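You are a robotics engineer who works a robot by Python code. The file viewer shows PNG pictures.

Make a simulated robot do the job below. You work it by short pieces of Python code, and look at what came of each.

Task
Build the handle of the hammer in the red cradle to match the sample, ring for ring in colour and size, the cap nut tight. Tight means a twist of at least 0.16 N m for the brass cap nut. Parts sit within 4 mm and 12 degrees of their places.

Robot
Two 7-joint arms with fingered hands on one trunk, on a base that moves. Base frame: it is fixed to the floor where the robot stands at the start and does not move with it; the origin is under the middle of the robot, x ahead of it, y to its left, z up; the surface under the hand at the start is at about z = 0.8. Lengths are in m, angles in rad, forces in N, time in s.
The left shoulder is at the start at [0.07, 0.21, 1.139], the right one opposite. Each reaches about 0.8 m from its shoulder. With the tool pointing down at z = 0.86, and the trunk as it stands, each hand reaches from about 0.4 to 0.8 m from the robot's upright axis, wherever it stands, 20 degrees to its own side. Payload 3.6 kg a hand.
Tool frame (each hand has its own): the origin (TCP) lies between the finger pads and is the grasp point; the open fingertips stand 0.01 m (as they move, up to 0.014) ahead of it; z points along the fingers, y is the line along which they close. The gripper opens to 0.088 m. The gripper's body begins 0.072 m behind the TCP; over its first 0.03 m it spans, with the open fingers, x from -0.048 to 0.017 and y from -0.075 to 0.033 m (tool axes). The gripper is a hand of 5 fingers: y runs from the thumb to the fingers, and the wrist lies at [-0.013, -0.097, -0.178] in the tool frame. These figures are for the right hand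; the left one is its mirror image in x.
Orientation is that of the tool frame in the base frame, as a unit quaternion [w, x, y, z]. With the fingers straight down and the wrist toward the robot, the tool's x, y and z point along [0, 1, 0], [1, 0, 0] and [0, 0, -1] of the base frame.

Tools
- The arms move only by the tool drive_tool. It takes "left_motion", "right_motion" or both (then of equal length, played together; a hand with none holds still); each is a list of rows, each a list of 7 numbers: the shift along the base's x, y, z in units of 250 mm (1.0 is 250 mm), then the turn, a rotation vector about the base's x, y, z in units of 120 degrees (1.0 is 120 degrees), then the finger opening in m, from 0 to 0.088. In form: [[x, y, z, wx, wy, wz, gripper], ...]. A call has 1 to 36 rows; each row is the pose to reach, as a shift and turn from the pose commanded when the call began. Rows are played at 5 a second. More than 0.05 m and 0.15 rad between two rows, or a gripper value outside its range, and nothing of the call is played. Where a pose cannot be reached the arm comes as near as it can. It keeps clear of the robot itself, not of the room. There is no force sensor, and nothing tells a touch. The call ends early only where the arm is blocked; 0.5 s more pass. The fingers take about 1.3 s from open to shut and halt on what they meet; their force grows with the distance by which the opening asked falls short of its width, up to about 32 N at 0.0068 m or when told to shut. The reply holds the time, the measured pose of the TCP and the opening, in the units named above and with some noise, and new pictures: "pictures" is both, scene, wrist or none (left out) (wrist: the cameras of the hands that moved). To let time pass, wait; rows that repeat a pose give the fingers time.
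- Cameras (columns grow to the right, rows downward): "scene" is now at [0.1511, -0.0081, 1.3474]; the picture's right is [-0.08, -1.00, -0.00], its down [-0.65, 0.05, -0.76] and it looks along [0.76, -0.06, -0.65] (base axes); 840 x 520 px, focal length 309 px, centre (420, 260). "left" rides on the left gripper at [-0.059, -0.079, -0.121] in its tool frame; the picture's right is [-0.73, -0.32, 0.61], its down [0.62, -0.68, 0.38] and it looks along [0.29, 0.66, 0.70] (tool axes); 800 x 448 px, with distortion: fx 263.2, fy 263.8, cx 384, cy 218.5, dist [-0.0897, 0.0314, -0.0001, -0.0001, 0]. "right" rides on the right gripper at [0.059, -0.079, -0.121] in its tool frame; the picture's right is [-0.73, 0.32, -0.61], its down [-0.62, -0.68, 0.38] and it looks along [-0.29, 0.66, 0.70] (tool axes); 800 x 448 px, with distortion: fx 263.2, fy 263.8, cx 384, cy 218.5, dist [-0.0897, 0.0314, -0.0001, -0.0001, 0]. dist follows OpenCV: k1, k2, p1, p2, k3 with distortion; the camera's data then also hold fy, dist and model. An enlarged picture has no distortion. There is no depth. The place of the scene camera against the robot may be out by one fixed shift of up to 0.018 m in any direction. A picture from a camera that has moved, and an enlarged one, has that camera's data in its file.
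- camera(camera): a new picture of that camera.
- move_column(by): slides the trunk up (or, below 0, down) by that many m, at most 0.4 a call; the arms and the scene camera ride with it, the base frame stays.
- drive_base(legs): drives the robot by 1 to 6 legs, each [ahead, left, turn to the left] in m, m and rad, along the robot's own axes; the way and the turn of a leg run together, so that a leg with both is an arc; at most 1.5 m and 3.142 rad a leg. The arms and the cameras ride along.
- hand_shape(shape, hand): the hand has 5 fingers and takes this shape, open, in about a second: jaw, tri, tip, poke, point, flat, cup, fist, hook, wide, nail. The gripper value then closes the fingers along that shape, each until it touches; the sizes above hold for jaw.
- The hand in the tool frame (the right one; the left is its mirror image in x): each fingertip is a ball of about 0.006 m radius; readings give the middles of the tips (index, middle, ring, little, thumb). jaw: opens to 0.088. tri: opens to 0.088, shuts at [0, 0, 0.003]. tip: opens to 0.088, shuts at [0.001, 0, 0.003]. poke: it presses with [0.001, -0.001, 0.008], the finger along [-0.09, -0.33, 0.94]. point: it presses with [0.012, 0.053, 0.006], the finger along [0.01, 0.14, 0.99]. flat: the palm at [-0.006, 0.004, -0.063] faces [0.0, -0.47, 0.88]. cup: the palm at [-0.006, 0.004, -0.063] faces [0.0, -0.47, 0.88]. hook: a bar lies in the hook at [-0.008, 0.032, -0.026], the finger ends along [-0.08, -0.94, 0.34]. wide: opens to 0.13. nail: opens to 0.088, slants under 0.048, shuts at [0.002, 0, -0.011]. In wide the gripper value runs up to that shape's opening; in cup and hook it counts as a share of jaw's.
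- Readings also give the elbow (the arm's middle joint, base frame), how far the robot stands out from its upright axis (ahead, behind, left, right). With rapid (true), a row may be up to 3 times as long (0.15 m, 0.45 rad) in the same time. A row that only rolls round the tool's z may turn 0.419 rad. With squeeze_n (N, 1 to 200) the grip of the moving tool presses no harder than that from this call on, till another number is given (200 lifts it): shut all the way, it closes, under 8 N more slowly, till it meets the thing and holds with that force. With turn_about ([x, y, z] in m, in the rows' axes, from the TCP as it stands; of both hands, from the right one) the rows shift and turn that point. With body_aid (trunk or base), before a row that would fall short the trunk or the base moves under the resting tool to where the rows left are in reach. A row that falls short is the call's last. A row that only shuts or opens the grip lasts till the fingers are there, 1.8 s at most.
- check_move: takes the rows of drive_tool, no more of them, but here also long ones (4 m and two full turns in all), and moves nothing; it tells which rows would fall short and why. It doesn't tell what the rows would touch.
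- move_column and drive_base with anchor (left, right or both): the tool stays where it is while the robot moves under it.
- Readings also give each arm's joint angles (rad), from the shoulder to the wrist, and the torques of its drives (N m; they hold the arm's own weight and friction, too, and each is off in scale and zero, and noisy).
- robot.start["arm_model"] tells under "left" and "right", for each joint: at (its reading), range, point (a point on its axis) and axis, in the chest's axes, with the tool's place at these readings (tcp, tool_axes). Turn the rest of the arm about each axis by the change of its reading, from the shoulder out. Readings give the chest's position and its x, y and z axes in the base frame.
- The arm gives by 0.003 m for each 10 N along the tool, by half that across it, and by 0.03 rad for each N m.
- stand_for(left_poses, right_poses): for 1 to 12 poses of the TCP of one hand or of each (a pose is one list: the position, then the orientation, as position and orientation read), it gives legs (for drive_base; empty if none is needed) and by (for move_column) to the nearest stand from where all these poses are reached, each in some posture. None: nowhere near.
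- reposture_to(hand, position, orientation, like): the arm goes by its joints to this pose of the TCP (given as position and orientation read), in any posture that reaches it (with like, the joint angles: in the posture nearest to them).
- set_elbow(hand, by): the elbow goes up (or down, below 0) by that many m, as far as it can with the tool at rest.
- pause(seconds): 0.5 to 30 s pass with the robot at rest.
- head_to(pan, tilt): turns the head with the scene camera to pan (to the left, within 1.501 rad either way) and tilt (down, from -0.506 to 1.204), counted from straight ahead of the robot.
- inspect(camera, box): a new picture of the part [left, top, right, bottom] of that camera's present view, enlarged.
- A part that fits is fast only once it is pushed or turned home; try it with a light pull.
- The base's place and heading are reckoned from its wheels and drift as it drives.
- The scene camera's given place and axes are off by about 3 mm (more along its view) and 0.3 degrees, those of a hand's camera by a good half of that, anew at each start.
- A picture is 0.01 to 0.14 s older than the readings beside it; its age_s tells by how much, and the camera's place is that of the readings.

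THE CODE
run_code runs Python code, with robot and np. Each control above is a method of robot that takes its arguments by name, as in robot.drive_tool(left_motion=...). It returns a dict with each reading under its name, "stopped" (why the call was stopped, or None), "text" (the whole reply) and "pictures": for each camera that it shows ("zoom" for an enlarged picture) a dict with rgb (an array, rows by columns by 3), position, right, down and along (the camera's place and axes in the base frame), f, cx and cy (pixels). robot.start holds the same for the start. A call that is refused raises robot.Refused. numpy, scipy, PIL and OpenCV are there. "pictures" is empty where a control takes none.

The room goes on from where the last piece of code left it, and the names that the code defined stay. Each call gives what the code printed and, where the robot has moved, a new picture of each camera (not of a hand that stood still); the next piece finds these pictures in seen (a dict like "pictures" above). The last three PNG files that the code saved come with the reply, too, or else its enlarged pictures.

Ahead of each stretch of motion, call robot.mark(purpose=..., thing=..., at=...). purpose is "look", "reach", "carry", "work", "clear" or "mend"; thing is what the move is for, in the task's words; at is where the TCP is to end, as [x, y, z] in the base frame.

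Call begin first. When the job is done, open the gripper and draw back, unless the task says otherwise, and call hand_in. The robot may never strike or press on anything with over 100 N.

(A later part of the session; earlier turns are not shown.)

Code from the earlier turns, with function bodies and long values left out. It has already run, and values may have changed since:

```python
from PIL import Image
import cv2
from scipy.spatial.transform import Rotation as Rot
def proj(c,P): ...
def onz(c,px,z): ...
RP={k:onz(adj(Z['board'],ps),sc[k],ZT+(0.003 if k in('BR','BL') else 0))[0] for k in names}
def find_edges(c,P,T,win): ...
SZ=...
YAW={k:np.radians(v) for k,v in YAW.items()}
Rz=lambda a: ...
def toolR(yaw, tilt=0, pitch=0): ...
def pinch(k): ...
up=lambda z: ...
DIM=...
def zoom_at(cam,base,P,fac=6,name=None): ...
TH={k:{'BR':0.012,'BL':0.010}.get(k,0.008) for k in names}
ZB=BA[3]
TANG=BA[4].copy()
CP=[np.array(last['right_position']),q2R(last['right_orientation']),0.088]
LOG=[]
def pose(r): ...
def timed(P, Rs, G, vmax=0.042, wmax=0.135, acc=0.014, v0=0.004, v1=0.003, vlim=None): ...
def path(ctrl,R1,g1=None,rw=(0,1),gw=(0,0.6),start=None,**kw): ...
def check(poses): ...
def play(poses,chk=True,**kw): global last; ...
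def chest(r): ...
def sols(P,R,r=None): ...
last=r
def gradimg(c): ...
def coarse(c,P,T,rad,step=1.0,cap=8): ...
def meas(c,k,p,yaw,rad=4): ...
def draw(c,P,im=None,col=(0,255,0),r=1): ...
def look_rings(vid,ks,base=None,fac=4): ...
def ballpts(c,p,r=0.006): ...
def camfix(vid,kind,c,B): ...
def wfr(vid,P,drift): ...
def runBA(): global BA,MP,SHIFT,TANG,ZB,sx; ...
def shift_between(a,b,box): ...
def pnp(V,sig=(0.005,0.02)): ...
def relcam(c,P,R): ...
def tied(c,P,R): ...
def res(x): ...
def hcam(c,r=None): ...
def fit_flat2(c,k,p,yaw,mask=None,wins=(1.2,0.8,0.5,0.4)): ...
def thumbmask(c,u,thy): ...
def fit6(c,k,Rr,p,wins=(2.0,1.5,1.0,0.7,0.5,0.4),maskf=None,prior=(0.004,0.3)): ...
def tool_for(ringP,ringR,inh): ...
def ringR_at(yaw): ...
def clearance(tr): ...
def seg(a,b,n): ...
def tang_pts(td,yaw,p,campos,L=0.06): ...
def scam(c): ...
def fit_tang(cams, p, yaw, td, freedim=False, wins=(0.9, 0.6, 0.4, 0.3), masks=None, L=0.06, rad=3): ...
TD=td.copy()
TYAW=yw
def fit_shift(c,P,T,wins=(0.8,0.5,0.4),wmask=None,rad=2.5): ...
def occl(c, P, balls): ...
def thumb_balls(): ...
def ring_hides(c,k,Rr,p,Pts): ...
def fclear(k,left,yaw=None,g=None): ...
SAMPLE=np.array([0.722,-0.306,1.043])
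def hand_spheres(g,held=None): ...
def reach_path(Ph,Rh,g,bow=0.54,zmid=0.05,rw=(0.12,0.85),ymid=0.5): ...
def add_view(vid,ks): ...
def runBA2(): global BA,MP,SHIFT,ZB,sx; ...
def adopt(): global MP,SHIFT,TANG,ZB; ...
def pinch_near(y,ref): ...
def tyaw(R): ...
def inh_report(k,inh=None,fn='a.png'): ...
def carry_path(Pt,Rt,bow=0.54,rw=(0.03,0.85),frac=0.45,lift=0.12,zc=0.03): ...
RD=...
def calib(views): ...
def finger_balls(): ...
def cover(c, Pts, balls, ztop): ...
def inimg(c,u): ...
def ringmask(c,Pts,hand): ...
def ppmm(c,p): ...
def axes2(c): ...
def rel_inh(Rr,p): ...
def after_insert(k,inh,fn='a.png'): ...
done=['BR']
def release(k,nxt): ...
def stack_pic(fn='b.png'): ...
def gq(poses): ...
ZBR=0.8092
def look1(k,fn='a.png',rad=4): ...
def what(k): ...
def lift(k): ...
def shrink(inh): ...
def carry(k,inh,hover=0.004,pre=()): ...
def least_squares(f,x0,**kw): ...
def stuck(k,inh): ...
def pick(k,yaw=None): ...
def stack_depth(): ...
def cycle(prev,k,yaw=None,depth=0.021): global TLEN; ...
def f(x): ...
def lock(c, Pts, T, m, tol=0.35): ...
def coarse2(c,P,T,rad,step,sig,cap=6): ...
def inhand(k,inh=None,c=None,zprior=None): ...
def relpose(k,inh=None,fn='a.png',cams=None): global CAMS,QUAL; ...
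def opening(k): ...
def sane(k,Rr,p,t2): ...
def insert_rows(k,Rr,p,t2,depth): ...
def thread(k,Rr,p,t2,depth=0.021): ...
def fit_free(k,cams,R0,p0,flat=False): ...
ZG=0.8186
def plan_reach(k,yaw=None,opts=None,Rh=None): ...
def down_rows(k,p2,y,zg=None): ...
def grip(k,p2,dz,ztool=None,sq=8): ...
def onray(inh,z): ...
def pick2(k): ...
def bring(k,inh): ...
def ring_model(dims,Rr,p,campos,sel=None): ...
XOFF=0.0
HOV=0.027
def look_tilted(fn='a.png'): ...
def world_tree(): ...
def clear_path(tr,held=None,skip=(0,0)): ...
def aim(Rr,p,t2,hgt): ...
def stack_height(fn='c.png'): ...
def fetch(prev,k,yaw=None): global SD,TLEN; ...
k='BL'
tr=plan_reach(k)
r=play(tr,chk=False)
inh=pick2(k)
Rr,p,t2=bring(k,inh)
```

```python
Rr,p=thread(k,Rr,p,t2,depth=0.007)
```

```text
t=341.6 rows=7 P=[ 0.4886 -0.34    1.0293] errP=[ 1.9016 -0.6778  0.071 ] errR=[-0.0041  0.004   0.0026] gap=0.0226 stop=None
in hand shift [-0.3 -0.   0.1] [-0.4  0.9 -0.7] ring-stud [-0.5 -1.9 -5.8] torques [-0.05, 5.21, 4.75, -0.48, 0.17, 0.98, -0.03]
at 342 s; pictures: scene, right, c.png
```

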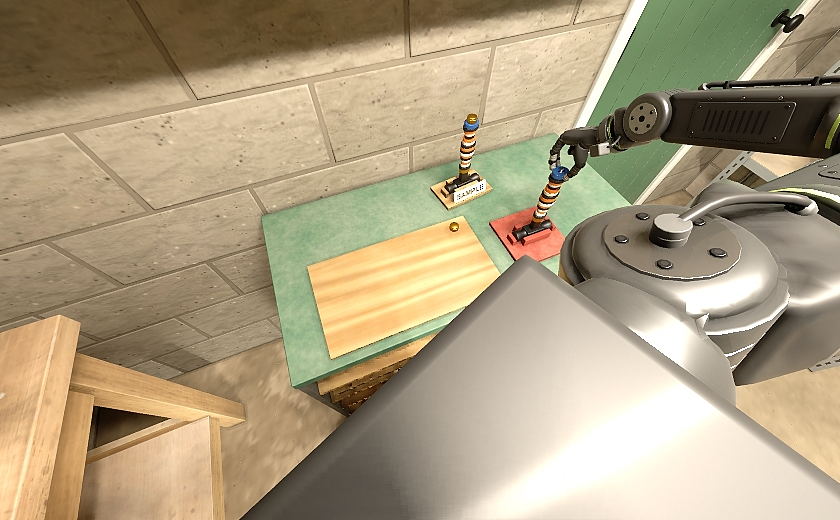

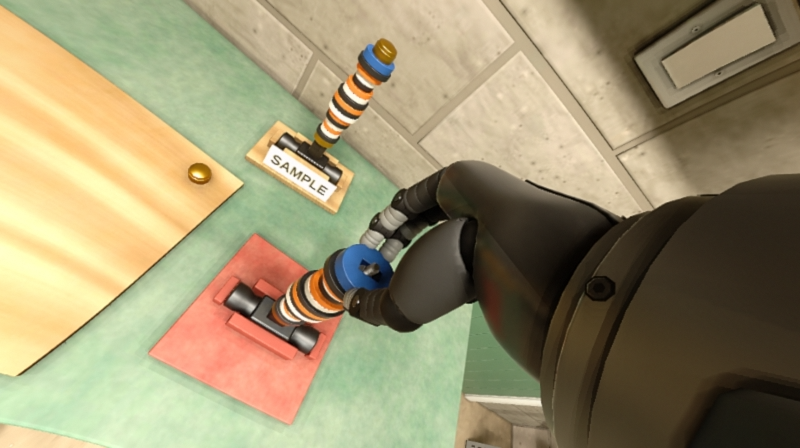

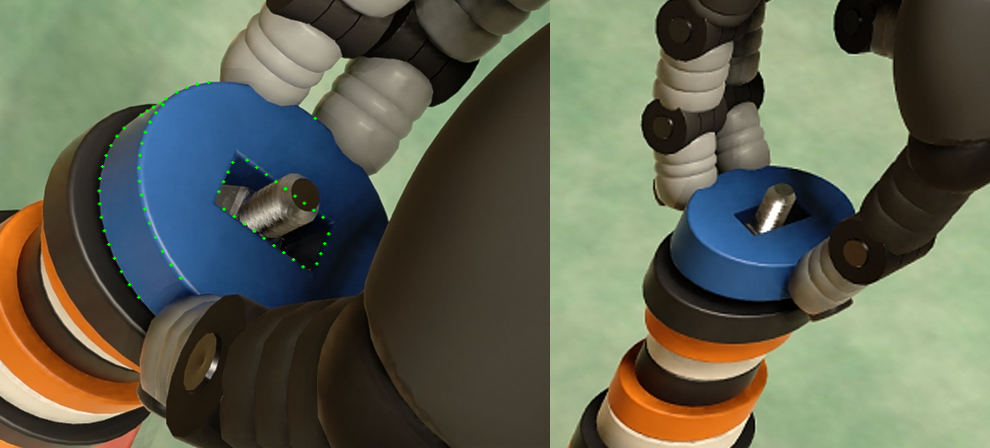

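```python
robot.mark(purpose='clear',thing='blue end ring on the tang',at=[float(x) for x in CP[0]])
r=play([(CP[0],CP[1],0.044)],pictures='both'); done.append('BL')
sc=scam(robot.camera(camera='scene')['pictures']['scene']); hc=hcam(robot.camera(camera='right')['pictures']['right'])
CAP=np.array([0.623,-0.189,0.817])
a1=scam(zoom_at('scene',sc,TANG-up(0.01),10)); a2=hcam(zoom_at('right',hc,TANG-up(0.01),6))
Image.fromarray(np.hstack([a2['rgb'][:,150:700],a1['rgb'][36:484,200:640]])).save('a.png')
b1=scam(zoom_at('scene',sc,CAP,12)); b2=hcam(zoom_at('right',hc,CAP,10))
Image.fromarray(np.hstack([b2['rgb'][:,150:700],b1['rgb'][36:484,200:640]])).save('b.png')
c1=scam(zoom_at('scene',sc,SAMPLE-up(0.01),10)); c2=hcam(zoom_at('right',hc,SAMPLE-up(0.01),8))
Image.fromarray(np.hstack([c2['rgb'][:,150:700],c1['rgb'][36:484,200:640]])).save('c.png')
```

```text
t=343.4 rows=1 P=[ 0.4882 -0.3397  1.0298] errP=[ 1.5016 -0.3778  0.571 ] errR=[-0.0029  0.0025  0.0026] gap=0.0436 stop=None
at 343 s; pictures: scene, right, a.png, b.png, c.png
```

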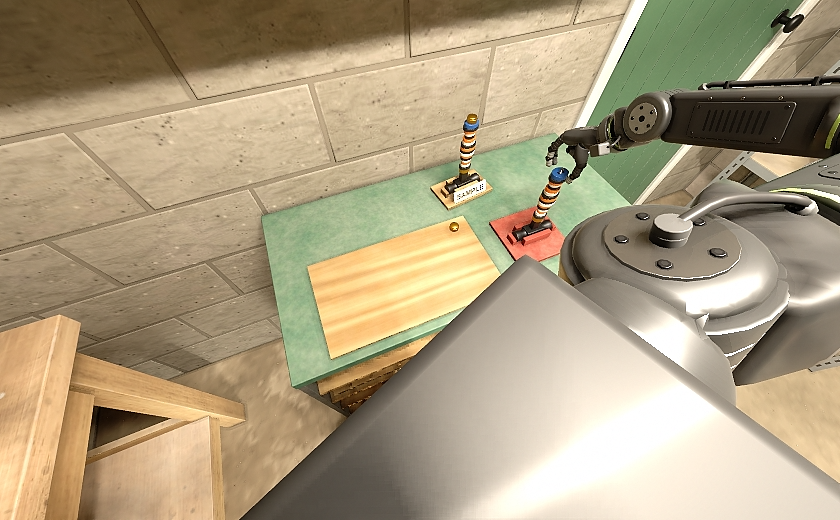

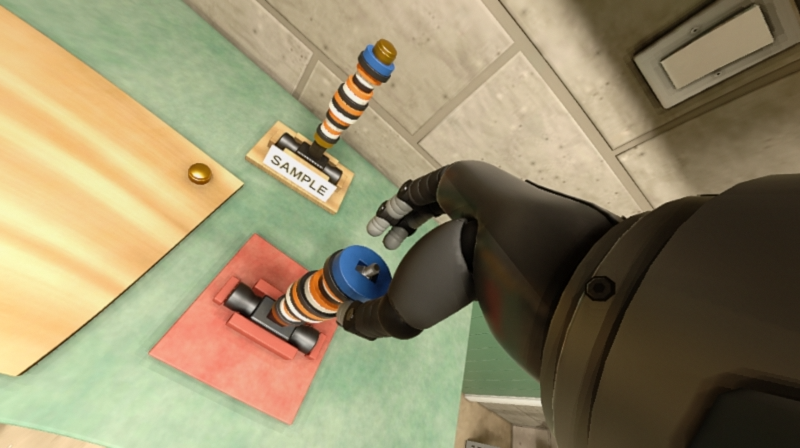

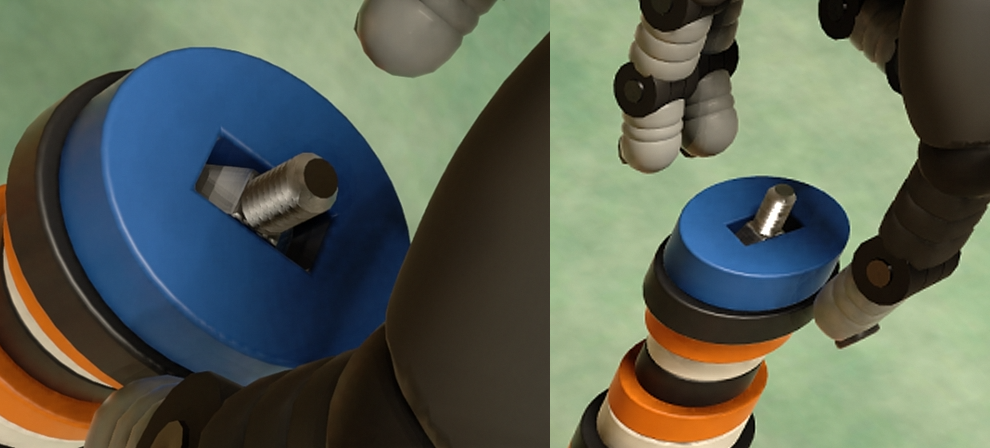

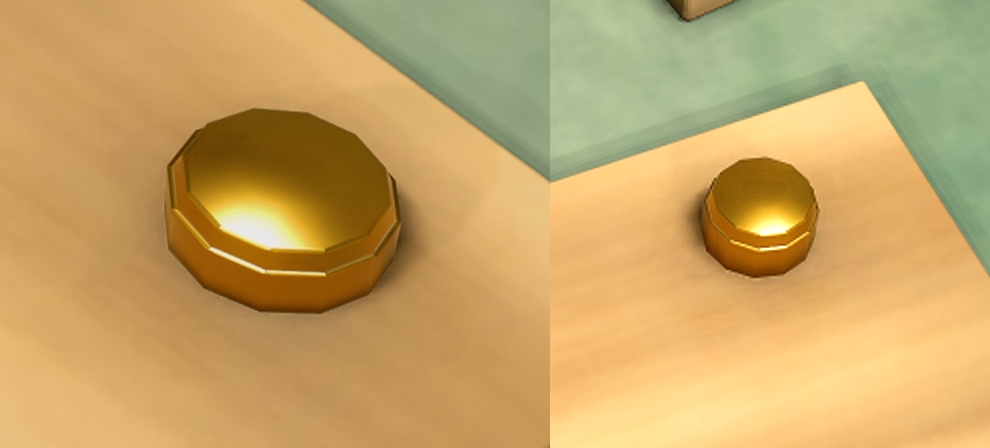

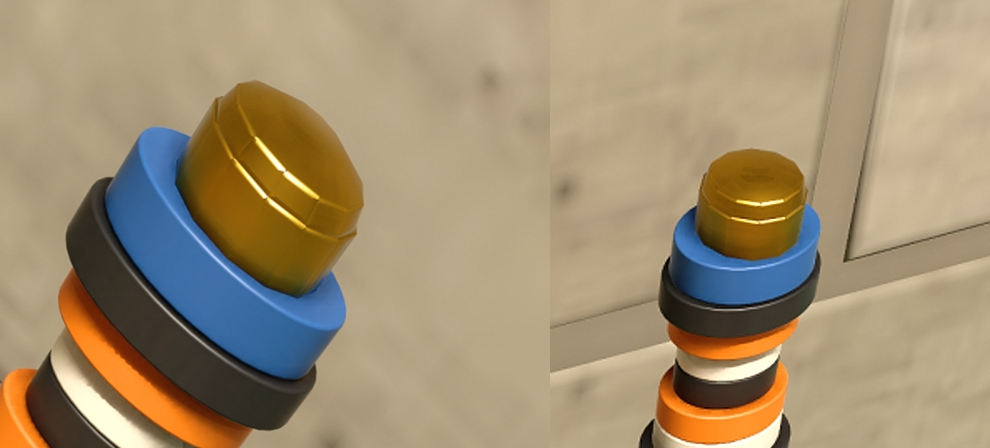

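```python
def cap_model(cd,Rc,p,campos,sel=None):
    # p = centre of the cap's underside; cd = R1,h1,R2,h2 (radii to the corners)
    R1,h1,R2,h2=cd; cl=Rc.T@(campos-p); a=np.arange(13)*np.pi/6; c_=np.c_[np.cos(a),np.sin(a)]; am=a[:-1]+np.pi/12
    if sel is None:
        nrm=np.c_[np.cos(am),np.sin(am)]; vis=(nrm@cl[:2]-R1*np.cos(np.pi/12))/np.linalg.norm(cl)
        sel=(vis>0.06,[i for i in range(12) if (vis[i]>0)!=(vis[i-1]>0)])
    S_=[];K=[]
    for i in range(12):
        for kind,(r_,z) in enumerate(((R1,0),(R1,h1),(R2,h2))):
            if kind==2 or sel[0][i]:
                A=np.r_[c_[i]*r_,z];B=np.r_[c_[i+1]*r_,z]; w=np.array([0.2,0.4,0.6,0.8])[:,None]
                S_.append((A+(B-A)*w,np.tile((B-A)/np.linalg.norm(B-A),(4,1)))); K+=[kind if (kind<2 or sel[0][i]) else 3]*4
    for i in sel[1]:
        z=np.linspace(0.15,0.85,6)*h1; S_.append((np.c_[np.tile(c_[i]*R1,(6,1)),z],np.tile([0,0,1.],(6,1)))); K+=[4]*6
    return np.vstack([s_[0] for s_ in S_])@Rc.T+p,np.vstack([s_[1] for s_ in S_])@Rc.T,sel,np.array(K)
CD=np.array([0.0125,0.012,0.0113,0.016])
best=None
for y0 in np.radians([0,7.5,15,22.5]):
    x=np.r_[CAP[:2],ZBR,y0,CD,0,0]
    cams=[b2,b1]
    # coarse per camera
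    offs=[]
    for c in cams:
        Pm,T,sel,K=cap_model(CD,Rz(y0),x[:3],c['position']); m=(K==0)|(K==3)|(K==4); ppm=ppmm(c,x[:3]); offs.append(axes2(c)@(coarse2(c,Pm[m],T[m],6*ppm,1,4*ppm)/ppm/1000))
    x[:3]=onz(b2,proj(b2,x[:3]+offs[0])[0],ZBR)[0]; x[8:]=axes2(b1).T@(np.r_[CAP[:2],ZBR]+offs[1]-x[:3])
    for w in (1.0,0.8,0.6,0.45,0.4):
        E=[]
        for j,c in enumerate(cams):
            sh=axes2(c)@x[8:]*j; ppm=ppmm(c,x[:3]); Pm,T,sel,K=cap_model(x[4:8],Rz(x[3]),x[:3]+sh,c['position']); e,n,st=find_edges(c,Pm,T,max(2,w*ppm)); E.append((c,ppm,sel,e,n,np.sqrt(np.clip(st/20,0,1))*np.array([1,.5,.5,1,1])[K],Pm))
        f=lambda y:np.r_[np.concatenate([((proj(c,cap_model(y[4:8],Rz(y[3]),y[:3]+axes2(c)@y[8:]*j,c['position'],sel)[0])-e)*n).sum(1)*wt/ppm for j,(c,ppm,sel,e,n,wt,_) in enumerate(E)]),(y[2]-ZBR)/0.001]
        s=least_squares(f,x,loss='soft_l1',f_scale=0.1,x_scale=[1e-3]*3+[.05]+[1e-3]*6); x=s.x
    print(np.round(x[:3],4),round(np.degrees(x[3]),1),np.round(x[4:]*1000,2),round(s.cost,3))
    if best is None or s.cost<best[0]: best=(s.cost,x,E)
_,xc,E=best
Image.fromarray(np.hstack([draw(E[0][0],E[0][6],r=1)[:,150:700],cv2.resize(draw(E[1][0],E[1][6],r=0.5)[160:360,320:520],(448,448),interpolation=cv2.INTER_CUBIC)])).save('a.png')
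# blue ring and stud in the hand camera
c=a2; Pt_,Tt=tang_pts(TD,TYAW,TANG,c['position'],0.0178); m=(Pt_[:,2]>TANG[2]-0.008)*1.0; dT,e=fit_shift(c,Pt_,Tt,wmask=m,rad=4); print('stud shift hand',dT*1000,e)
p0=TANG+dT-up(0.0094); Pm,T,sel,kind=ring_model(RD['BL'],Rz(TYAW),p0,c['position']); m2=ringmask(c,Pm,True); dR_,e=fit_shift(c,Pm,T,wmask=m2,rad=3); print('ring shift hand',dR_*1000,e)
im1=draw(c,np.vstack([(Pt_+dT)[m>0],Pm+dR_]),r=1)
c=a1; Pt_,Tt=tang_pts(TD,TYAW,TANG,c['position'],0.0178); m=(Pt_[:,2]>TANG[2]-0.008)*1.0; dT2,e=fit_shift(c,Pt_,Tt,wmask=m,rad=5); print('stud shift scene',dT2*1000,e)
p0=TANG+dT2-up(0.0094); Pm,T,sel,kind=ring_model(RD['BL'],Rz(TYAW),p0,c['position']); dR2,e=fit_shift(c,Pm,T,rad=3); print('ring shift scene',dR2*1000,e)
im2=draw(c,np.vstack([(Pt_+dT2)[m>0],Pm+dR2]),r=0.5)
A=np.vstack([axes2(a2).T,axes2(a1).T]); d=np.linalg.lstsq(A,np.r_[axes2(a2).T@dR_,axes2(a1).T@dR2],rcond=None)[0]; print('blue top vs (stud-9.4) along,across,up',Rz(TYAW).T@d*1000)
Image.fromarray(np.hstack([im1[:,150:700],im2[36:484,200:640]])).save('b.png')
```

```text
[ 0.6275 -0.1899  0.8092] 3.8 [12.85 11.   11.63 13.72  0.26  1.6 ] 1.07
[ 0.6277 -0.1899  0.8092] 16.4 [12.96 11.02 11.54 13.41  0.45  1.5 ] 0.565
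[ 0.6276 -0.1899  0.8092] 16.5 [12.95 11.02 11.53 13.45  0.43  1.51] 0.592
[ 0.6277 -0.1898  0.8092] 16.3 [12.98 10.99 11.54 13.4   0.49  1.49] 0.576
stud shift hand [ 1.2779 -0.3478  1.2827] 0.045639190591107937
ring shift hand [0.2236 0.1871 0.0778] 0.05072230283445366
stud shift scene [0.1517 0.1195 0.0318] 0.005570768595859762
ring shift scene [ 0.2136  0.3767 -0.036 ] 0.09766856145853094
blue top vs (stud-9.4) along,across,up [0.4792 0.2443 0.5284]
at 343 s; pictures: a.png, b.png
```

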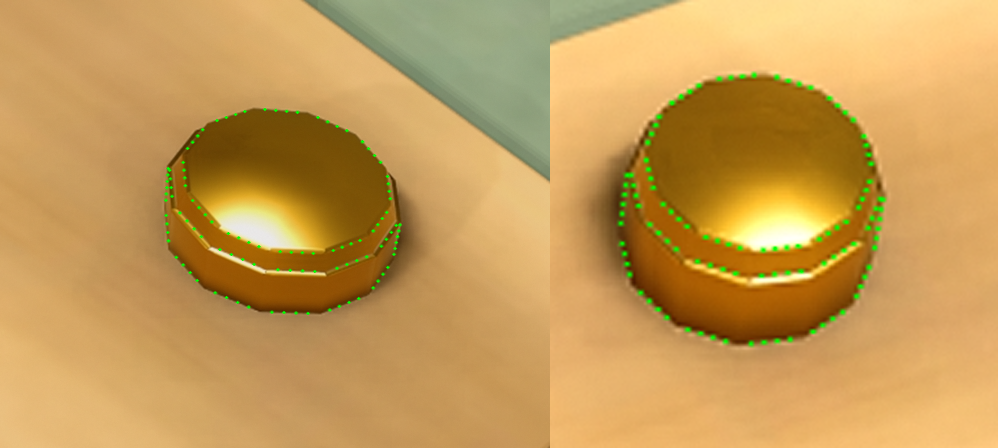

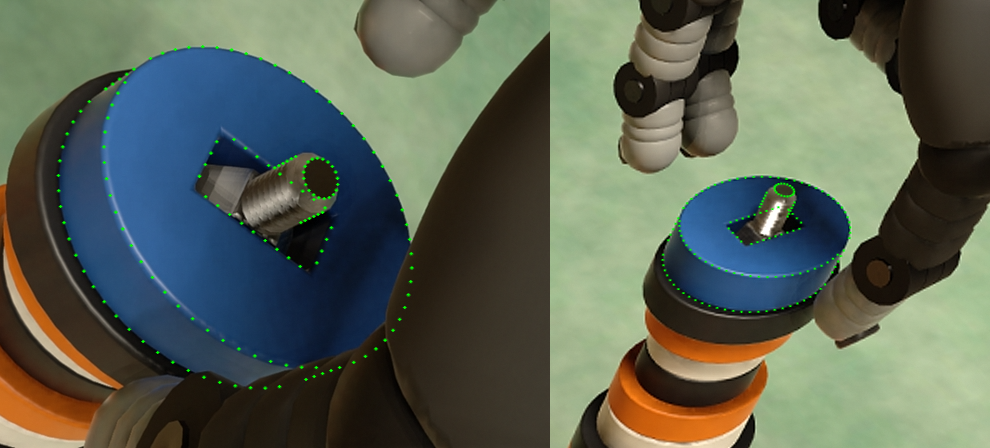

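```python
CD=xc[4:8].copy(); CAP=xc[:3].copy(); CYAW=xc[3]
# sample cap against its blue ring
c=c2
for c,nm in ((c2,'a.png'),(c1,'b.png')):
    p0=SAMPLE-up(0.0165); ppm=ppmm(c,p0)
    bestb=None
    for yw in np.radians(np.arange(50,111,5)):
        Pm,T,sel,kind=ring_model(RD['BL'],Rz(yw),p0,c['position']); m=((kind==1)|(kind==2)|(kind==4))*1.0
        d,e=fit_shift(c,Pm,T,wmask=m,rad=6); q=lock(c,Pm+d,T,m)
        if bestb is None or q-e>bestb[0]: bestb=(q-e,yw,d,Pm+d,m)
    _,yw,d,Pb,m=bestb; pb=p0+d
    bc=None
    for y0 in np.radians([0,10,20]):
        x=np.r_[0,0,y0,CD]
        for w in (1.5,1.0,0.8,0.6,0.45,0.4):
            Pm,T,sel,K=cap_model(x[3:],Rz(x[2]),pb+axes2(c)@x[:2],c['position']); e,n,st=find_edges(c,Pm,T,max(2,w*ppm)); wt=np.sqrt(np.clip(st/20,0,1))*np.array([1,.5,.5,1,1])[K]
            s=least_squares(lambda y:((proj(c,cap_model(y[3:],Rz(y[2]),pb+axes2(c)@y[:2],c['position'],sel)[0])-e)*n).sum(1)*wt/ppm,x,loss='soft_l1',f_scale=0.1,x_scale=[1e-3]*2+[.05]+[1e-3]*4); x=s.x
        if bc is None or s.cost<bc[0]: bc=(s.cost,x,Pm)
    print(np.degrees(yw),np.round(bc[1][:2]*1000,2),np.round(bc[1][3:]*1000,2),bc[0])
    Image.fromarray(draw(c,np.vstack([Pb[m>0],bc[2]]),r=0.7)).save(nm)
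Pc=TANG+up(0.003)
for yw in range(90,-211,-15):
    o=sols(Pc,toolR(np.radians(yw)))
    if o is None or len(o[0])==0: print(yw,None); continue
    Q,M,El=o; i=M.argmax(); print(yw,len(Q),round(M.max(),2),np.round(Q[i],2),np.round(El[i],2))
print(last['right_joint angles'])
print([ (j['range']) for j in robot.start['arm_model']['right']['joints']] if 'joints' in robot.start['arm_model']['right'] else robot.start['arm_model']['right'])
```

```text
65.0 [0.27 0.34] [12.76  9.96 11.17 13.44] 0.39237325271512374
90.0 [-0.05 -0.45] [12.89 10.22 11.6  13.05] 0.10687785112056183
90 None
75 34 0.07 [-0.34  1.92 -0.75  1.09 -0.    1.35  0.76] [ 0.32 -0.24  1.37]
60 69 0.23 [-0.05  1.93 -0.98  1.2   0.01  1.18  0.96] [ 0.29 -0.25  1.38]
45 91 0.43 [ 0.24  1.95 -1.19  1.34 -0.02  0.99  1.17] [ 0.26 -0.25  1.39]
30 109 0.59 [ 0.83  1.98 -1.5   1.47 -0.39  0.81  1.61] [ 0.2  -0.25  1.36]
15 128 0.52 [ 0.92  2.04 -1.56  1.6  -0.52  0.6   1.93] [ 0.18 -0.25  1.37]
0 135 0.49 [2.48 0.78 2.01 1.73 1.51 0.89 0.77] [ 0.39 -0.17  1.45]
-15 121 0.55 [2.4  0.69 2.02 1.84 1.78 0.85 0.81] [ 0.42 -0.15  1.45]
-30 144 0.53 [2.25 0.58 2.03 1.92 2.04 0.85 0.94] [ 0.45 -0.12  1.44]
-45 135 0.53 [2.05 0.43 2.02 1.98 2.23 0.86 1.21] [ 0.5  -0.08  1.41]
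-60 130 0.5 [ 0.78  2.06 -1.39  2.01 -2.3   0.81 -1.48] [ 0.19 -0.25  1.39]
-75 119 0.51 [1.6  0.11 1.86 2.   2.22 0.85 2.16] [0.54 0.02 1.3 ]
-90 119 0.55 [1.83 0.16 2.01 1.96 1.99 0.47 2.4 ] [0.53 0.   1.36]
-105 102 0.54 [ 1.83  0.14  2.02  1.89 -1.69 -0.39  0.  ] [0.54 0.01 1.36]
-120 113 0.54 [ 1.82  0.15  2.03  1.79  0.94  0.48 -2.42] [0.54 0.01 1.36]
-135 91 0.55 [ 1.74  0.15  1.98  1.68  0.79  0.71 -2.04] [0.54 0.   1.34]
-150 78 0.52 [ 1.8   0.24  2.04  1.55  0.55  0.87 -1.64] [ 0.53 -0.02  1.35]
-165 67 0.39 [ 1.92  0.39  2.18  1.42  0.26  1.02 -1.23] [ 0.51 -0.06  1.38]
-180 49 0.22 [ 2.04  0.58  2.35  1.28  0.01  1.19 -0.86] [ 0.48 -0.11  1.39]
-195 26 0.06 [-1.1   2.46 -0.74  1.15  0.03  1.36 -0.65] [ 0.47 -0.14  1.38]
-210 None
[1.215, 2.115, -1.733, 1.798, 1.749, -0.414, -0.065]
{'at': [-0.14312, 2.1663, 0.34523, 2.04256, 1.74341, -0.92799, 0.74927], 'range': [[-1.15192, 2.96706], [-0.40143, 2.56563], [-2.56563, 2.56563], [0.03491, 2.51327], [-2.86234, 2.86234], [-1.41372, 1.41372], [-3.00197, 3.00197]], 'point': [[0.0674, -0.1421, 0.0003], [0.0674, -0.21, 0.0004], [0.0746, -0.2862, 0.0515], [0.1198, -0.4584, 0.175], [0.2119, -0.4266, 0.1799], [0.3761, -0.3186, 0.1555], [0.4094, -0.3186, 0.1117]], 'axis': [[0.0, -1.0, 0.0002], [-0.9901, 0.0, 0.1403], [0.0787, -0.8278, 0.5555], [-0.2257, 0.528, 0.8187], [0.8291, 0.5453, -0.1231], [0.5426, -0.732, 0.412], [0.6047, 0.0, -0.7965]], 'slides': [False, False, False, False, False, False, False], 'tcp': [0.4737, -0.306, -0.022], 'tool_axes': [[-0.0002, 1.0, -0.0001], [1.0, 0.0002, 0.0036], [0.0036, -0.0001, -1.0]]}
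at 343 s; pictures: a.png, b.png
```

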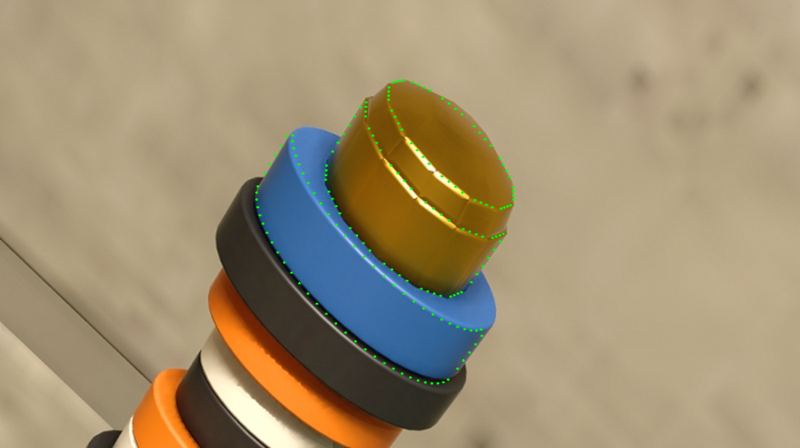

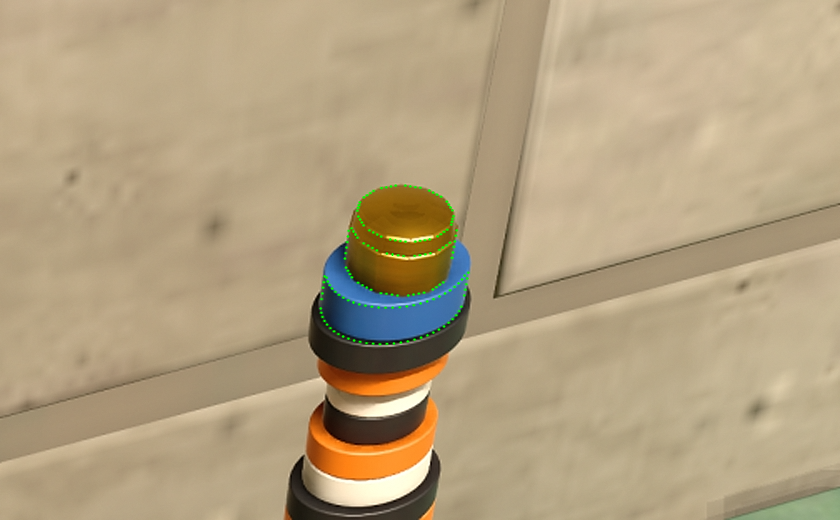

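```python
print(HOV,ZB,XOFF)
WR=np.array([-0.013,-0.097,-0.178])
def segdist(A,B,pts):
    d=B-A; t=np.clip((pts-A)@d/(d@d),0,1); return np.linalg.norm(pts-(A+t[:,None]*d),axis=1).min()
stackpts=world_tree().data
for yw in (31.4,1.4,-28.6,-58.6):
    R=toolR(np.radians(yw)); P=np.r_[CAP[:2],0.82]; o=sols(P,R); W=P+R@WR
    if o is None or not len(o[0]): print(yw,None); continue
    Q,M,El=o; d=np.array([segdist(W,e,stackpts) for e in El]); near=np.linalg.norm(Q[:,:4]-np.array([0.85,1.4,-1.7,1.8]),axis=1).argsort()[:1]
    print(yw,'wrist',np.round(W,3),'forearm axis to stack min/max',np.round([d.min(),d.max()],3),'near',np.round(Q[near],2),np.round(El[near],2),np.round(d[near],3))
print(last['right_elbow'] if 'right_elbow' in last else [x for x in last])
for L in LOG[-14:]: print(np.round(L['right_position'],3),np.round(L['right_joint angles'],2),L.get('right_elbow'))
for tgt in (35,40,45,50,-120,-140,-150,-160,-170):
    a0=tyaw(CP[1]); n=int(abs(np.radians(tgt)-a0)/0.13)+1
    print(tgt,check([(CP[0]+up(0.004),toolR(a),0.044) for a in np.linspace(a0,np.radians(tgt),n+1)[1:]])[1][:200])
```

```text
0.027 0.8083982771223038 0.0
31.4 wrist [ 0.552 -0.251  0.998] forearm axis to stack min/max [0.075 0.09 ] near [[ 0.8   1.26 -1.63  1.2  -0.39  0.35  1.64]] [[ 0.35 -0.23  1.21]] [0.078]
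1.4 wrist [ 0.531 -0.205  0.998] forearm axis to stack min/max [0.109 0.121] near [[ 0.83  1.31 -1.71  1.43 -2.82  0.18 -1.79]] [[ 0.34 -0.23  1.22]] [0.11]
-28.6 wrist [ 0.536 -0.155  0.998] forearm axis to stack min/max [0.146 0.17 ] near [[ 0.82  1.27 -1.67  1.55 -2.85  0.65 -1.33]] [[ 0.35 -0.23  1.21]] [0.148]
-58.6 wrist [ 0.566 -0.114  0.998] forearm axis to stack min/max [0.17  0.218] near [[ 0.88  1.16 -1.68  1.52 -2.65  1.03 -1.03]] [[ 0.38 -0.21  1.2 ]] [0.174]
[0.1409, -0.242, 1.344]
[ 0.484 -0.338  1.015] [ 0.66  2.08 -1.52  1.81  2.14 -0.11 -0.3 ] [0.192, -0.2426, 1.3971]
[ 0.485 -0.339  1.015] [ 0.67  2.08 -1.52  1.81  2.14 -0.11 -0.3 ] [0.192, -0.2426, 1.3971]
[ 0.592 -0.08   0.835] [ 0.85  1.23 -1.74  1.89  0.15 -0.97  1.94] [0.3626, -0.2218, 1.2089]
[ 0.597 -0.081  0.819] [ 0.83  1.19 -1.74  1.82  0.13 -0.93  1.95] [0.3686, -0.2167, 1.1991]
[ 0.597 -0.08   0.819] [ 0.83  1.19 -1.73  1.82  0.13 -0.93  1.95] [0.3686, -0.2167, 1.1991]
[ 0.486 -0.338  1.054] [ 1.    2.14 -1.56  1.84  1.76 -0.4   0.  ] [0.1519, -0.2357, 1.3771]
[ 0.485 -0.336  1.022] [ 0.92  2.1  -1.61  1.84  1.59 -0.26  0.18] [0.1618, -0.2412, 1.3787]
[ 0.487 -0.337  1.021] [ 0.92  2.09 -1.61  1.84  1.59 -0.26  0.19] [0.1647, -0.2442, 1.375]
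[0.586 0.195 0.837] [ 0.87  0.76 -1.69  1.87  0.22 -0.83  1.18] [0.4422, -0.126, 1.1395]
[0.584 0.194 0.821] [ 0.84  0.75 -1.7   1.82  0.19 -0.78  1.18] [0.44, -0.1209, 1.1359]
[0.584 0.193 0.818] [ 0.84  0.75 -1.7   1.82  0.19 -0.78  1.18] [0.44, -0.1209, 1.1359]
[ 0.487 -0.337  1.06 ] [ 1.16  2.15 -1.6   1.85  1.66 -0.51  0.06] [0.1354, -0.2378, 1.3579]
[ 0.489 -0.34   1.029] [ 1.21  2.11 -1.73  1.8   1.75 -0.41 -0.06] [0.1427, -0.2428, 1.3422]
[ 0.488 -0.34   1.03 ] [ 1.22  2.12 -1.73  1.8   1.75 -0.41 -0.06] [0.1409, -0.242, 1.344]
35 every row is in reach
40 every row is in reach
45 every row is in reach
50 every row is in reach
-120 every row is in reach
-140 every row is in reach
-150 every row is in reach
-160 every row is in reach
-170 every row is in reach
at 343 s; pictures: scene
```

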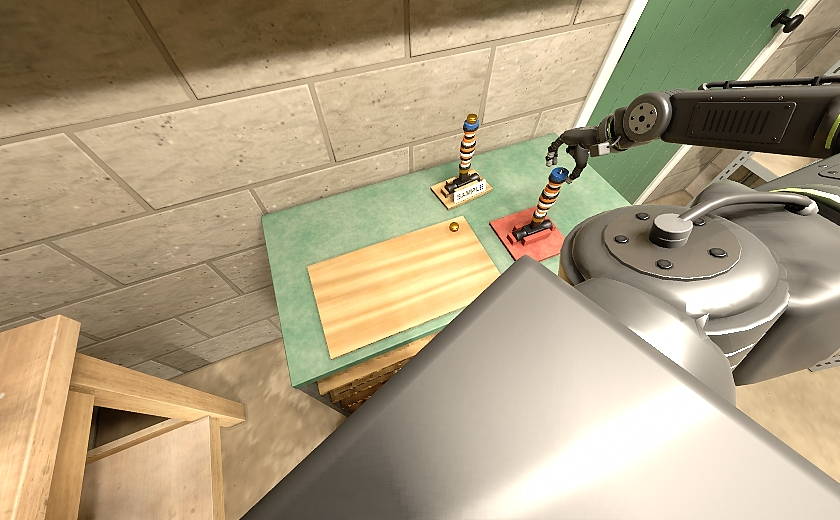

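```python
Rh=toolR(np.radians(-28.6)); Ph=np.r_[CAP[:2],0.840]+Rh[:,1]*(-0.0006)
P0=CP[0]
opts=[]
for c2_,c3_ in (((0.03,0.09,0.07),(0.10,0.16,-0.02)),((0.05,0.08,0.06),(0.13,0.16,-0.03)),((0.02,0.10,0.075),(0.09,0.18,0.0))):
    tr=gq(path([P0+up(0.055),P0+np.array(c2_),P0+np.array(c3_),Ph+up(0.075),Ph+up(0.03),Ph],Rh,0.044,rw=(0.1,0.7)))
    cl=clear_path(tr); cl2=clear_path(tr,skip=(3,0)); ok,t=check(tr+[(Ph-up(0.021),Rh,0.044)])
    fa=1
    for P,R,g in tr:
        o=sols(P,R)
        if o is not None and len(o[0]): fa=min(fa,min(segdist(P+R@WR,e,stackpts) for e in o[2][::4]))
    print(len(tr),cl,cl2,t[:80],round(fa,3)); opts.append((tr,cl,cl2,ok,fa))
tr,cl,cl2,ok,fa=opts[0]
assert ok and cl['tang']>0.003 and cl2['tang']>0.012 and cl['sample']>0.03 and fa>0.1
robot.mark(purpose='reach',thing='brass cap nut',at=[float(CAP[0]),float(CAP[1]),0.82])
r=play(tr,chk=False); print(r['right_joint angles'])
KWC=np.array([1,.5,.5,1,1])
def cap_look(fn='a.png',rad=5):
    P,R=pose(last); tips=np.array(last['right_fingertips'])@R.T+P
    c=hcam(zoom_at('right',hcam(robot.camera(camera='right')['pictures']['right']),CAP+up(0.008),5)); ppm=ppmm(c,CAP)
    Pm,T,sel,K=cap_model(CD,Rz(CYAW),CAP,c['position']); m=ringmask(c,Pm,True)>0
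    D=coarse2(c,Pm[m],T[m],rad*ppm,max(1,ppm/5),4*ppm); x=np.r_[onz(c,proj(c,CAP)[0]+D,CAP[2])[0],CYAW]
    for w in (0.9,0.6,0.45,0.4):
        Pm,T,sel,K=cap_model(CD,Rz(x[3]),x[:3],c['position']); e,n,st=find_edges(c,Pm,T,w*ppm); wt=np.sqrt(np.clip(st/20,0,1))*KWC[K]*ringmask(c,Pm,True)
        s=least_squares(lambda y:np.r_[((proj(c,cap_model(CD,Rz(y[3]),y[:3],c['position'],sel)[0])-e)*n).sum(1)*wt/ppm,0.5*(y[2]-CAP[2])/0.001],x,loss='soft_l1',f_scale=0.1,x_scale=[1e-3]*3+[.05]); x=s.x
    pz=onz(c,proj(c,x[:3])[0],CAP[2])[0]
    print('cap seen-map',np.round((pz-CAP)*1000,1),'dz',round((x[2]-CAP[2])*1000,2),'yaw',round(np.degrees(x[3]),1),'lock',lock(c,Pm,T,wt>0),'in tool',np.round(R.T@(pz-P)*1000,1))
    Image.fromarray(draw(c,np.vstack([Pm[wt>0]]+[ballpts(c,tips[j]) for j in (0,1,4)]))).save(fn)
    return pz,x[3],c
pz,cy,cc=cap_look()
```

```text
12 {'tang': 0.0038, 'sample': 0.0761} {'tang': 0.0415, 'sample': 0.0761} every row is in reach 0.149
12 {'tang': 0.0038, 'sample': 0.0761} {'tang': 0.0362, 'sample': 0.0761} every row is in reach 0.149
12 {'tang': 0.0039, 'sample': 0.0761} {'tang': 0.0479, 'sample': 0.0761} every row is in reach 0.149
t=346.4 rows=12 P=[ 0.6273 -0.1879  0.8378] errP=[ 0.1707  1.6746 -2.2   ] errR=[0.0017 0.001  0.0006] gap=0.0436 stop=None
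[0.995, 1.312, -1.847, 1.623, 0.304, -0.667, 1.841]
cap seen-map [-0.9  1.4  0. ] dz -1.33 yaw 15.4 lock 0.87 in tool [-0.7 -0.1 28.6]
at 346 s; pictures: scene, right, a.png
```

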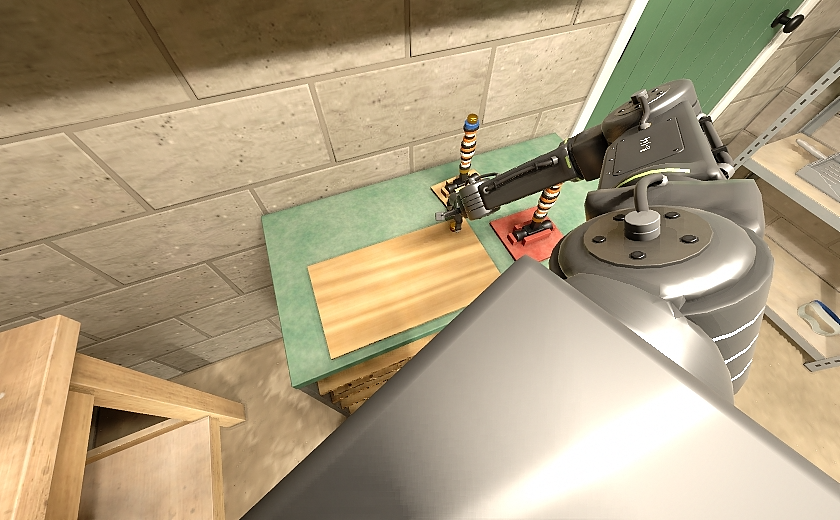

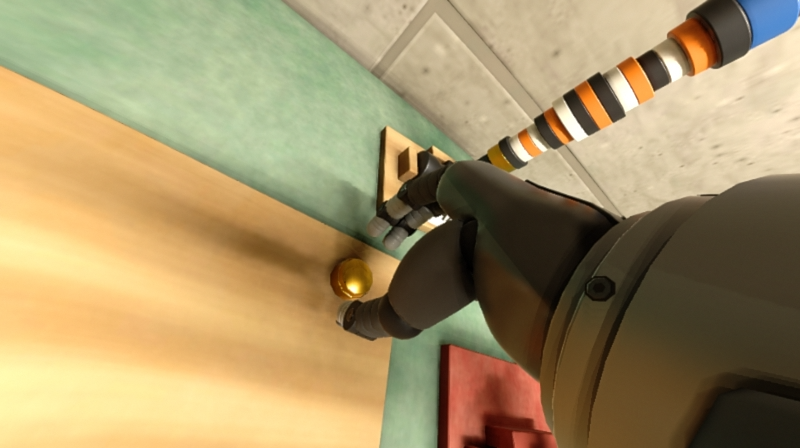

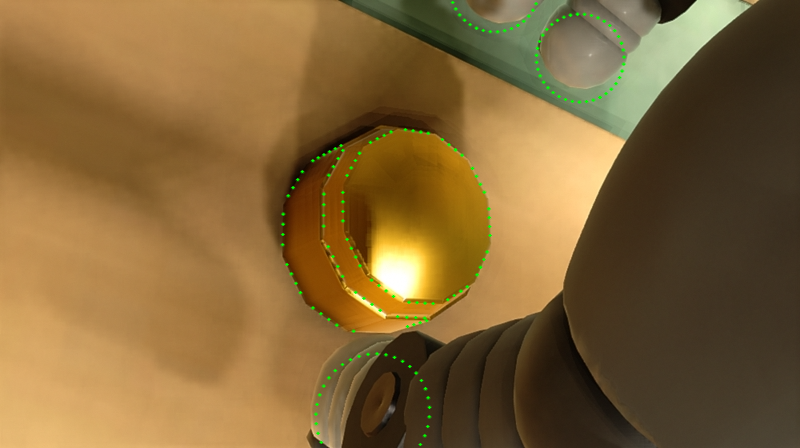

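```python
x=np.r_[pz[:2],cy,CD]; c=cc; ppm=ppmm(c,CAP)
for w in (0.6,0.5,0.4,0.35):
    Pm,T,sel,K=cap_model(x[3:],Rz(x[2]),np.r_[x[:2],ZBR],c['position']); e,n,st=find_edges(c,Pm,T,w*ppm); wt=np.sqrt(np.clip(st/20,0,1))*KWC[K]*ringmask(c,Pm,True)
    s=least_squares(lambda y:np.r_[((proj(c,cap_model(y[3:],Rz(y[2]),np.r_[y[:2],ZBR],c['position'],sel)[0])-e)*n).sum(1)*wt/ppm,0.1*(y[3:]-CD)/0.001],x,loss='soft_l1',f_scale=0.1,x_scale=[1e-3]*2+[.05]+[1e-3]*4); x=s.x
print(np.round(x[:2],4),np.degrees(x[2]),np.round(x[3:]*1000,2),lock(c,Pm,T,wt>0))
CD=0.5*x[3:]+0.5*np.array([0.0129,0.0104,0.0115,0.0134]); print(CD)
CAP=np.r_[x[:2],ZBR]; CYAW=x[2]
P,R=pose(last); Rn=toolR(CYAW+np.radians(15-60)); Pg=np.r_[CAP[:2],0.8203]+Rn@np.array([0,-0.0003,0]); Pn=Pg-np.array([0.35,0.35,0.4])*(P-CP[0])-up(0.0004)
r=play(path([np.r_[Pn[:2],(CP[0][2]+Pn[2])/2],Pn],Rn,vmax=0.006,acc=0.003,v0=0.004,v1=0.001)); print(r['right_joint torques'])
pz,cy,cc=cap_look()
```

```text
[ 0.6268 -0.1884] 15.19206782056338 [12.81 10.64 11.38 13.42] 0.92
[0.0129 0.0105 0.0114 0.0134]
t=347.7 rows=5 P=[ 0.6276 -0.1894  0.8219] errP=[ 1.1381 -0.5756  1.12  ] errR=[0.0042 0.0047 0.0011] gap=0.0436 stop=None
[8.46, 6.34, 3.38, -0.1, -0.37, 0.02, 0.01]
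cap seen-map [ 0.  -2.3  0. ] dz 1.02 yaw 15.4 lock 0.91 in tool [-1.5  0.  12.7]
at 348 s; pictures: scene, right, a.png
```

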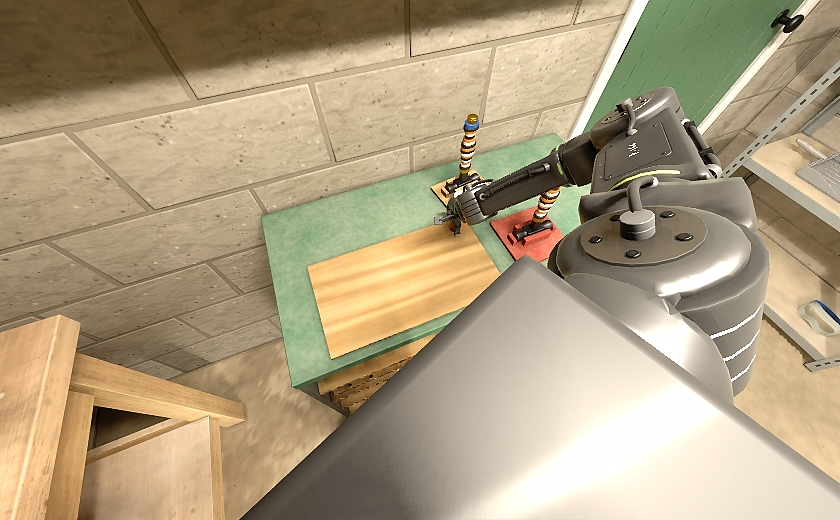

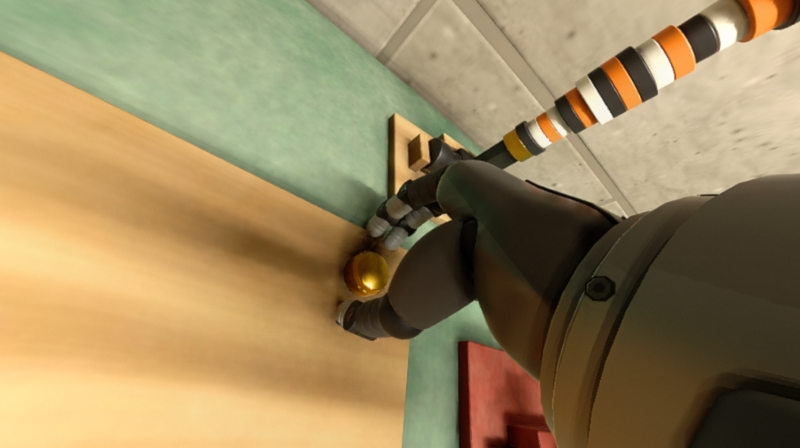

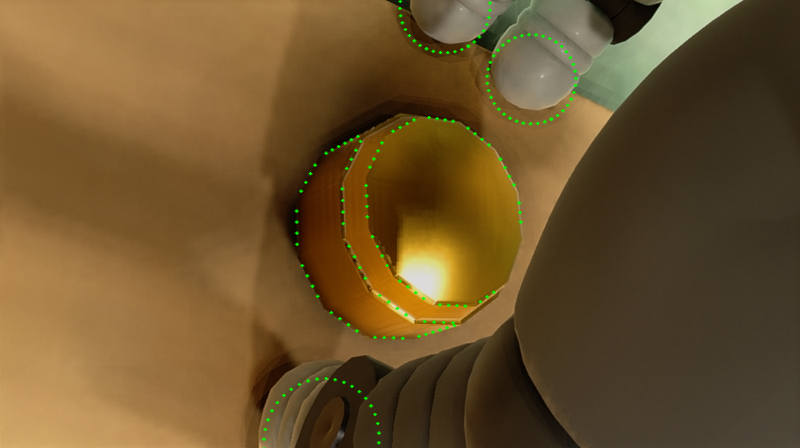

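```python
Pc=CP[0]+CP[1]@np.array([-0.0008,-0.0002,0.0014])
r=play([(Pc,CP[1],CP[2]),(Pc,CP[1],0.0)],squeeze_n=14); print(r['right_joint torques'],r['right_fingertips'])
def cap_inhand(inh,fn='a.png',zw=0.3):
    P,R=pose(last); R0=R@inh[0]; p0=P+R@inh[1]
    c=hcam(zoom_at('right',hcam(robot.camera(camera='right')['pictures']['right']),p0+up(0.005),5)); ppm=ppmm(c,p0)
    Pm,T,sel,K=cap_model(CD,R0,p0,c['position']); m=ringmask(c,Pm,True)>0
    D=coarse2(c,Pm[m],T[m],3*ppm,max(1,ppm/5),2.5*ppm); x=np.r_[onz(c,proj(c,p0)[0]+D,p0[2])[0]-p0,0,0,0]; RR=lambda y:Rot.from_rotvec(y[3:6]).as_matrix()@R0
    for w in (0.9,0.6,0.45,0.4):
        Pm,T,sel,K=cap_model(CD,RR(x),p0+x[:3],c['position']); e,n,st=find_edges(c,Pm,T,w*ppm); wt=np.sqrt(np.clip(st/20,0,1))*KWC[K]*ringmask(c,Pm,True)
        s=least_squares(lambda y:np.r_[((proj(c,cap_model(CD,RR(y),p0+y[:3],c['position'],sel)[0])-e)*n).sum(1)*wt/ppm,zw*y[2]/0.001,0.3*y[3:5]/0.1,0.1*y[5]/0.1],x,loss='soft_l1',f_scale=0.1,x_scale=[1e-3]*3+[.05]*3); x=s.x
    Rc=RR(x); p=p0+x[:3]
    print('cap in tool',np.round(R.T@(p-P)*1000,2),'axis in tool (deg)',np.round(np.degrees((R.T@Rc[:,2])[:2]),1),'turn vs guess',round(np.degrees(x[5]),1),'lock',lock(c,Pm,T,wt>0),'gap',last['right_finger_gap'])
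    if fn: Image.fromarray(draw(c,Pm[wt>0])).save(fn)
    return (R.T@Rc,R.T@(p-P))
P,R=pose(last)
cinh=cap_inhand((R.T@Rz(cy),np.array([0,0,0.0105])))
```

```text
t=349.5 rows=2 P=[ 0.6266 -0.189   0.8194] errP=[0.7093 0.4191 0.02  ] errR=[0.0042 0.0047 0.0011] gap=0.0173 stop=None
[9.0, 6.59, 3.39, 0.23, -0.33, -0.01, -0.03] [[0.0071, 0.0111, 0.0027], [-0.0069, 0.0138, 0.002], [-0.0215, -0.0059, -0.049], [-0.03, -0.0063, -0.0542], [0.0, -0.0167, 0.0022]]
cap in tool [-2.26  0.03 10.15] axis in tool (deg) [0.4 0.3] turn vs guess 5.4 lock 1.0 gap 0.0173
at 350 s; pictures: scene, right, a.png
```

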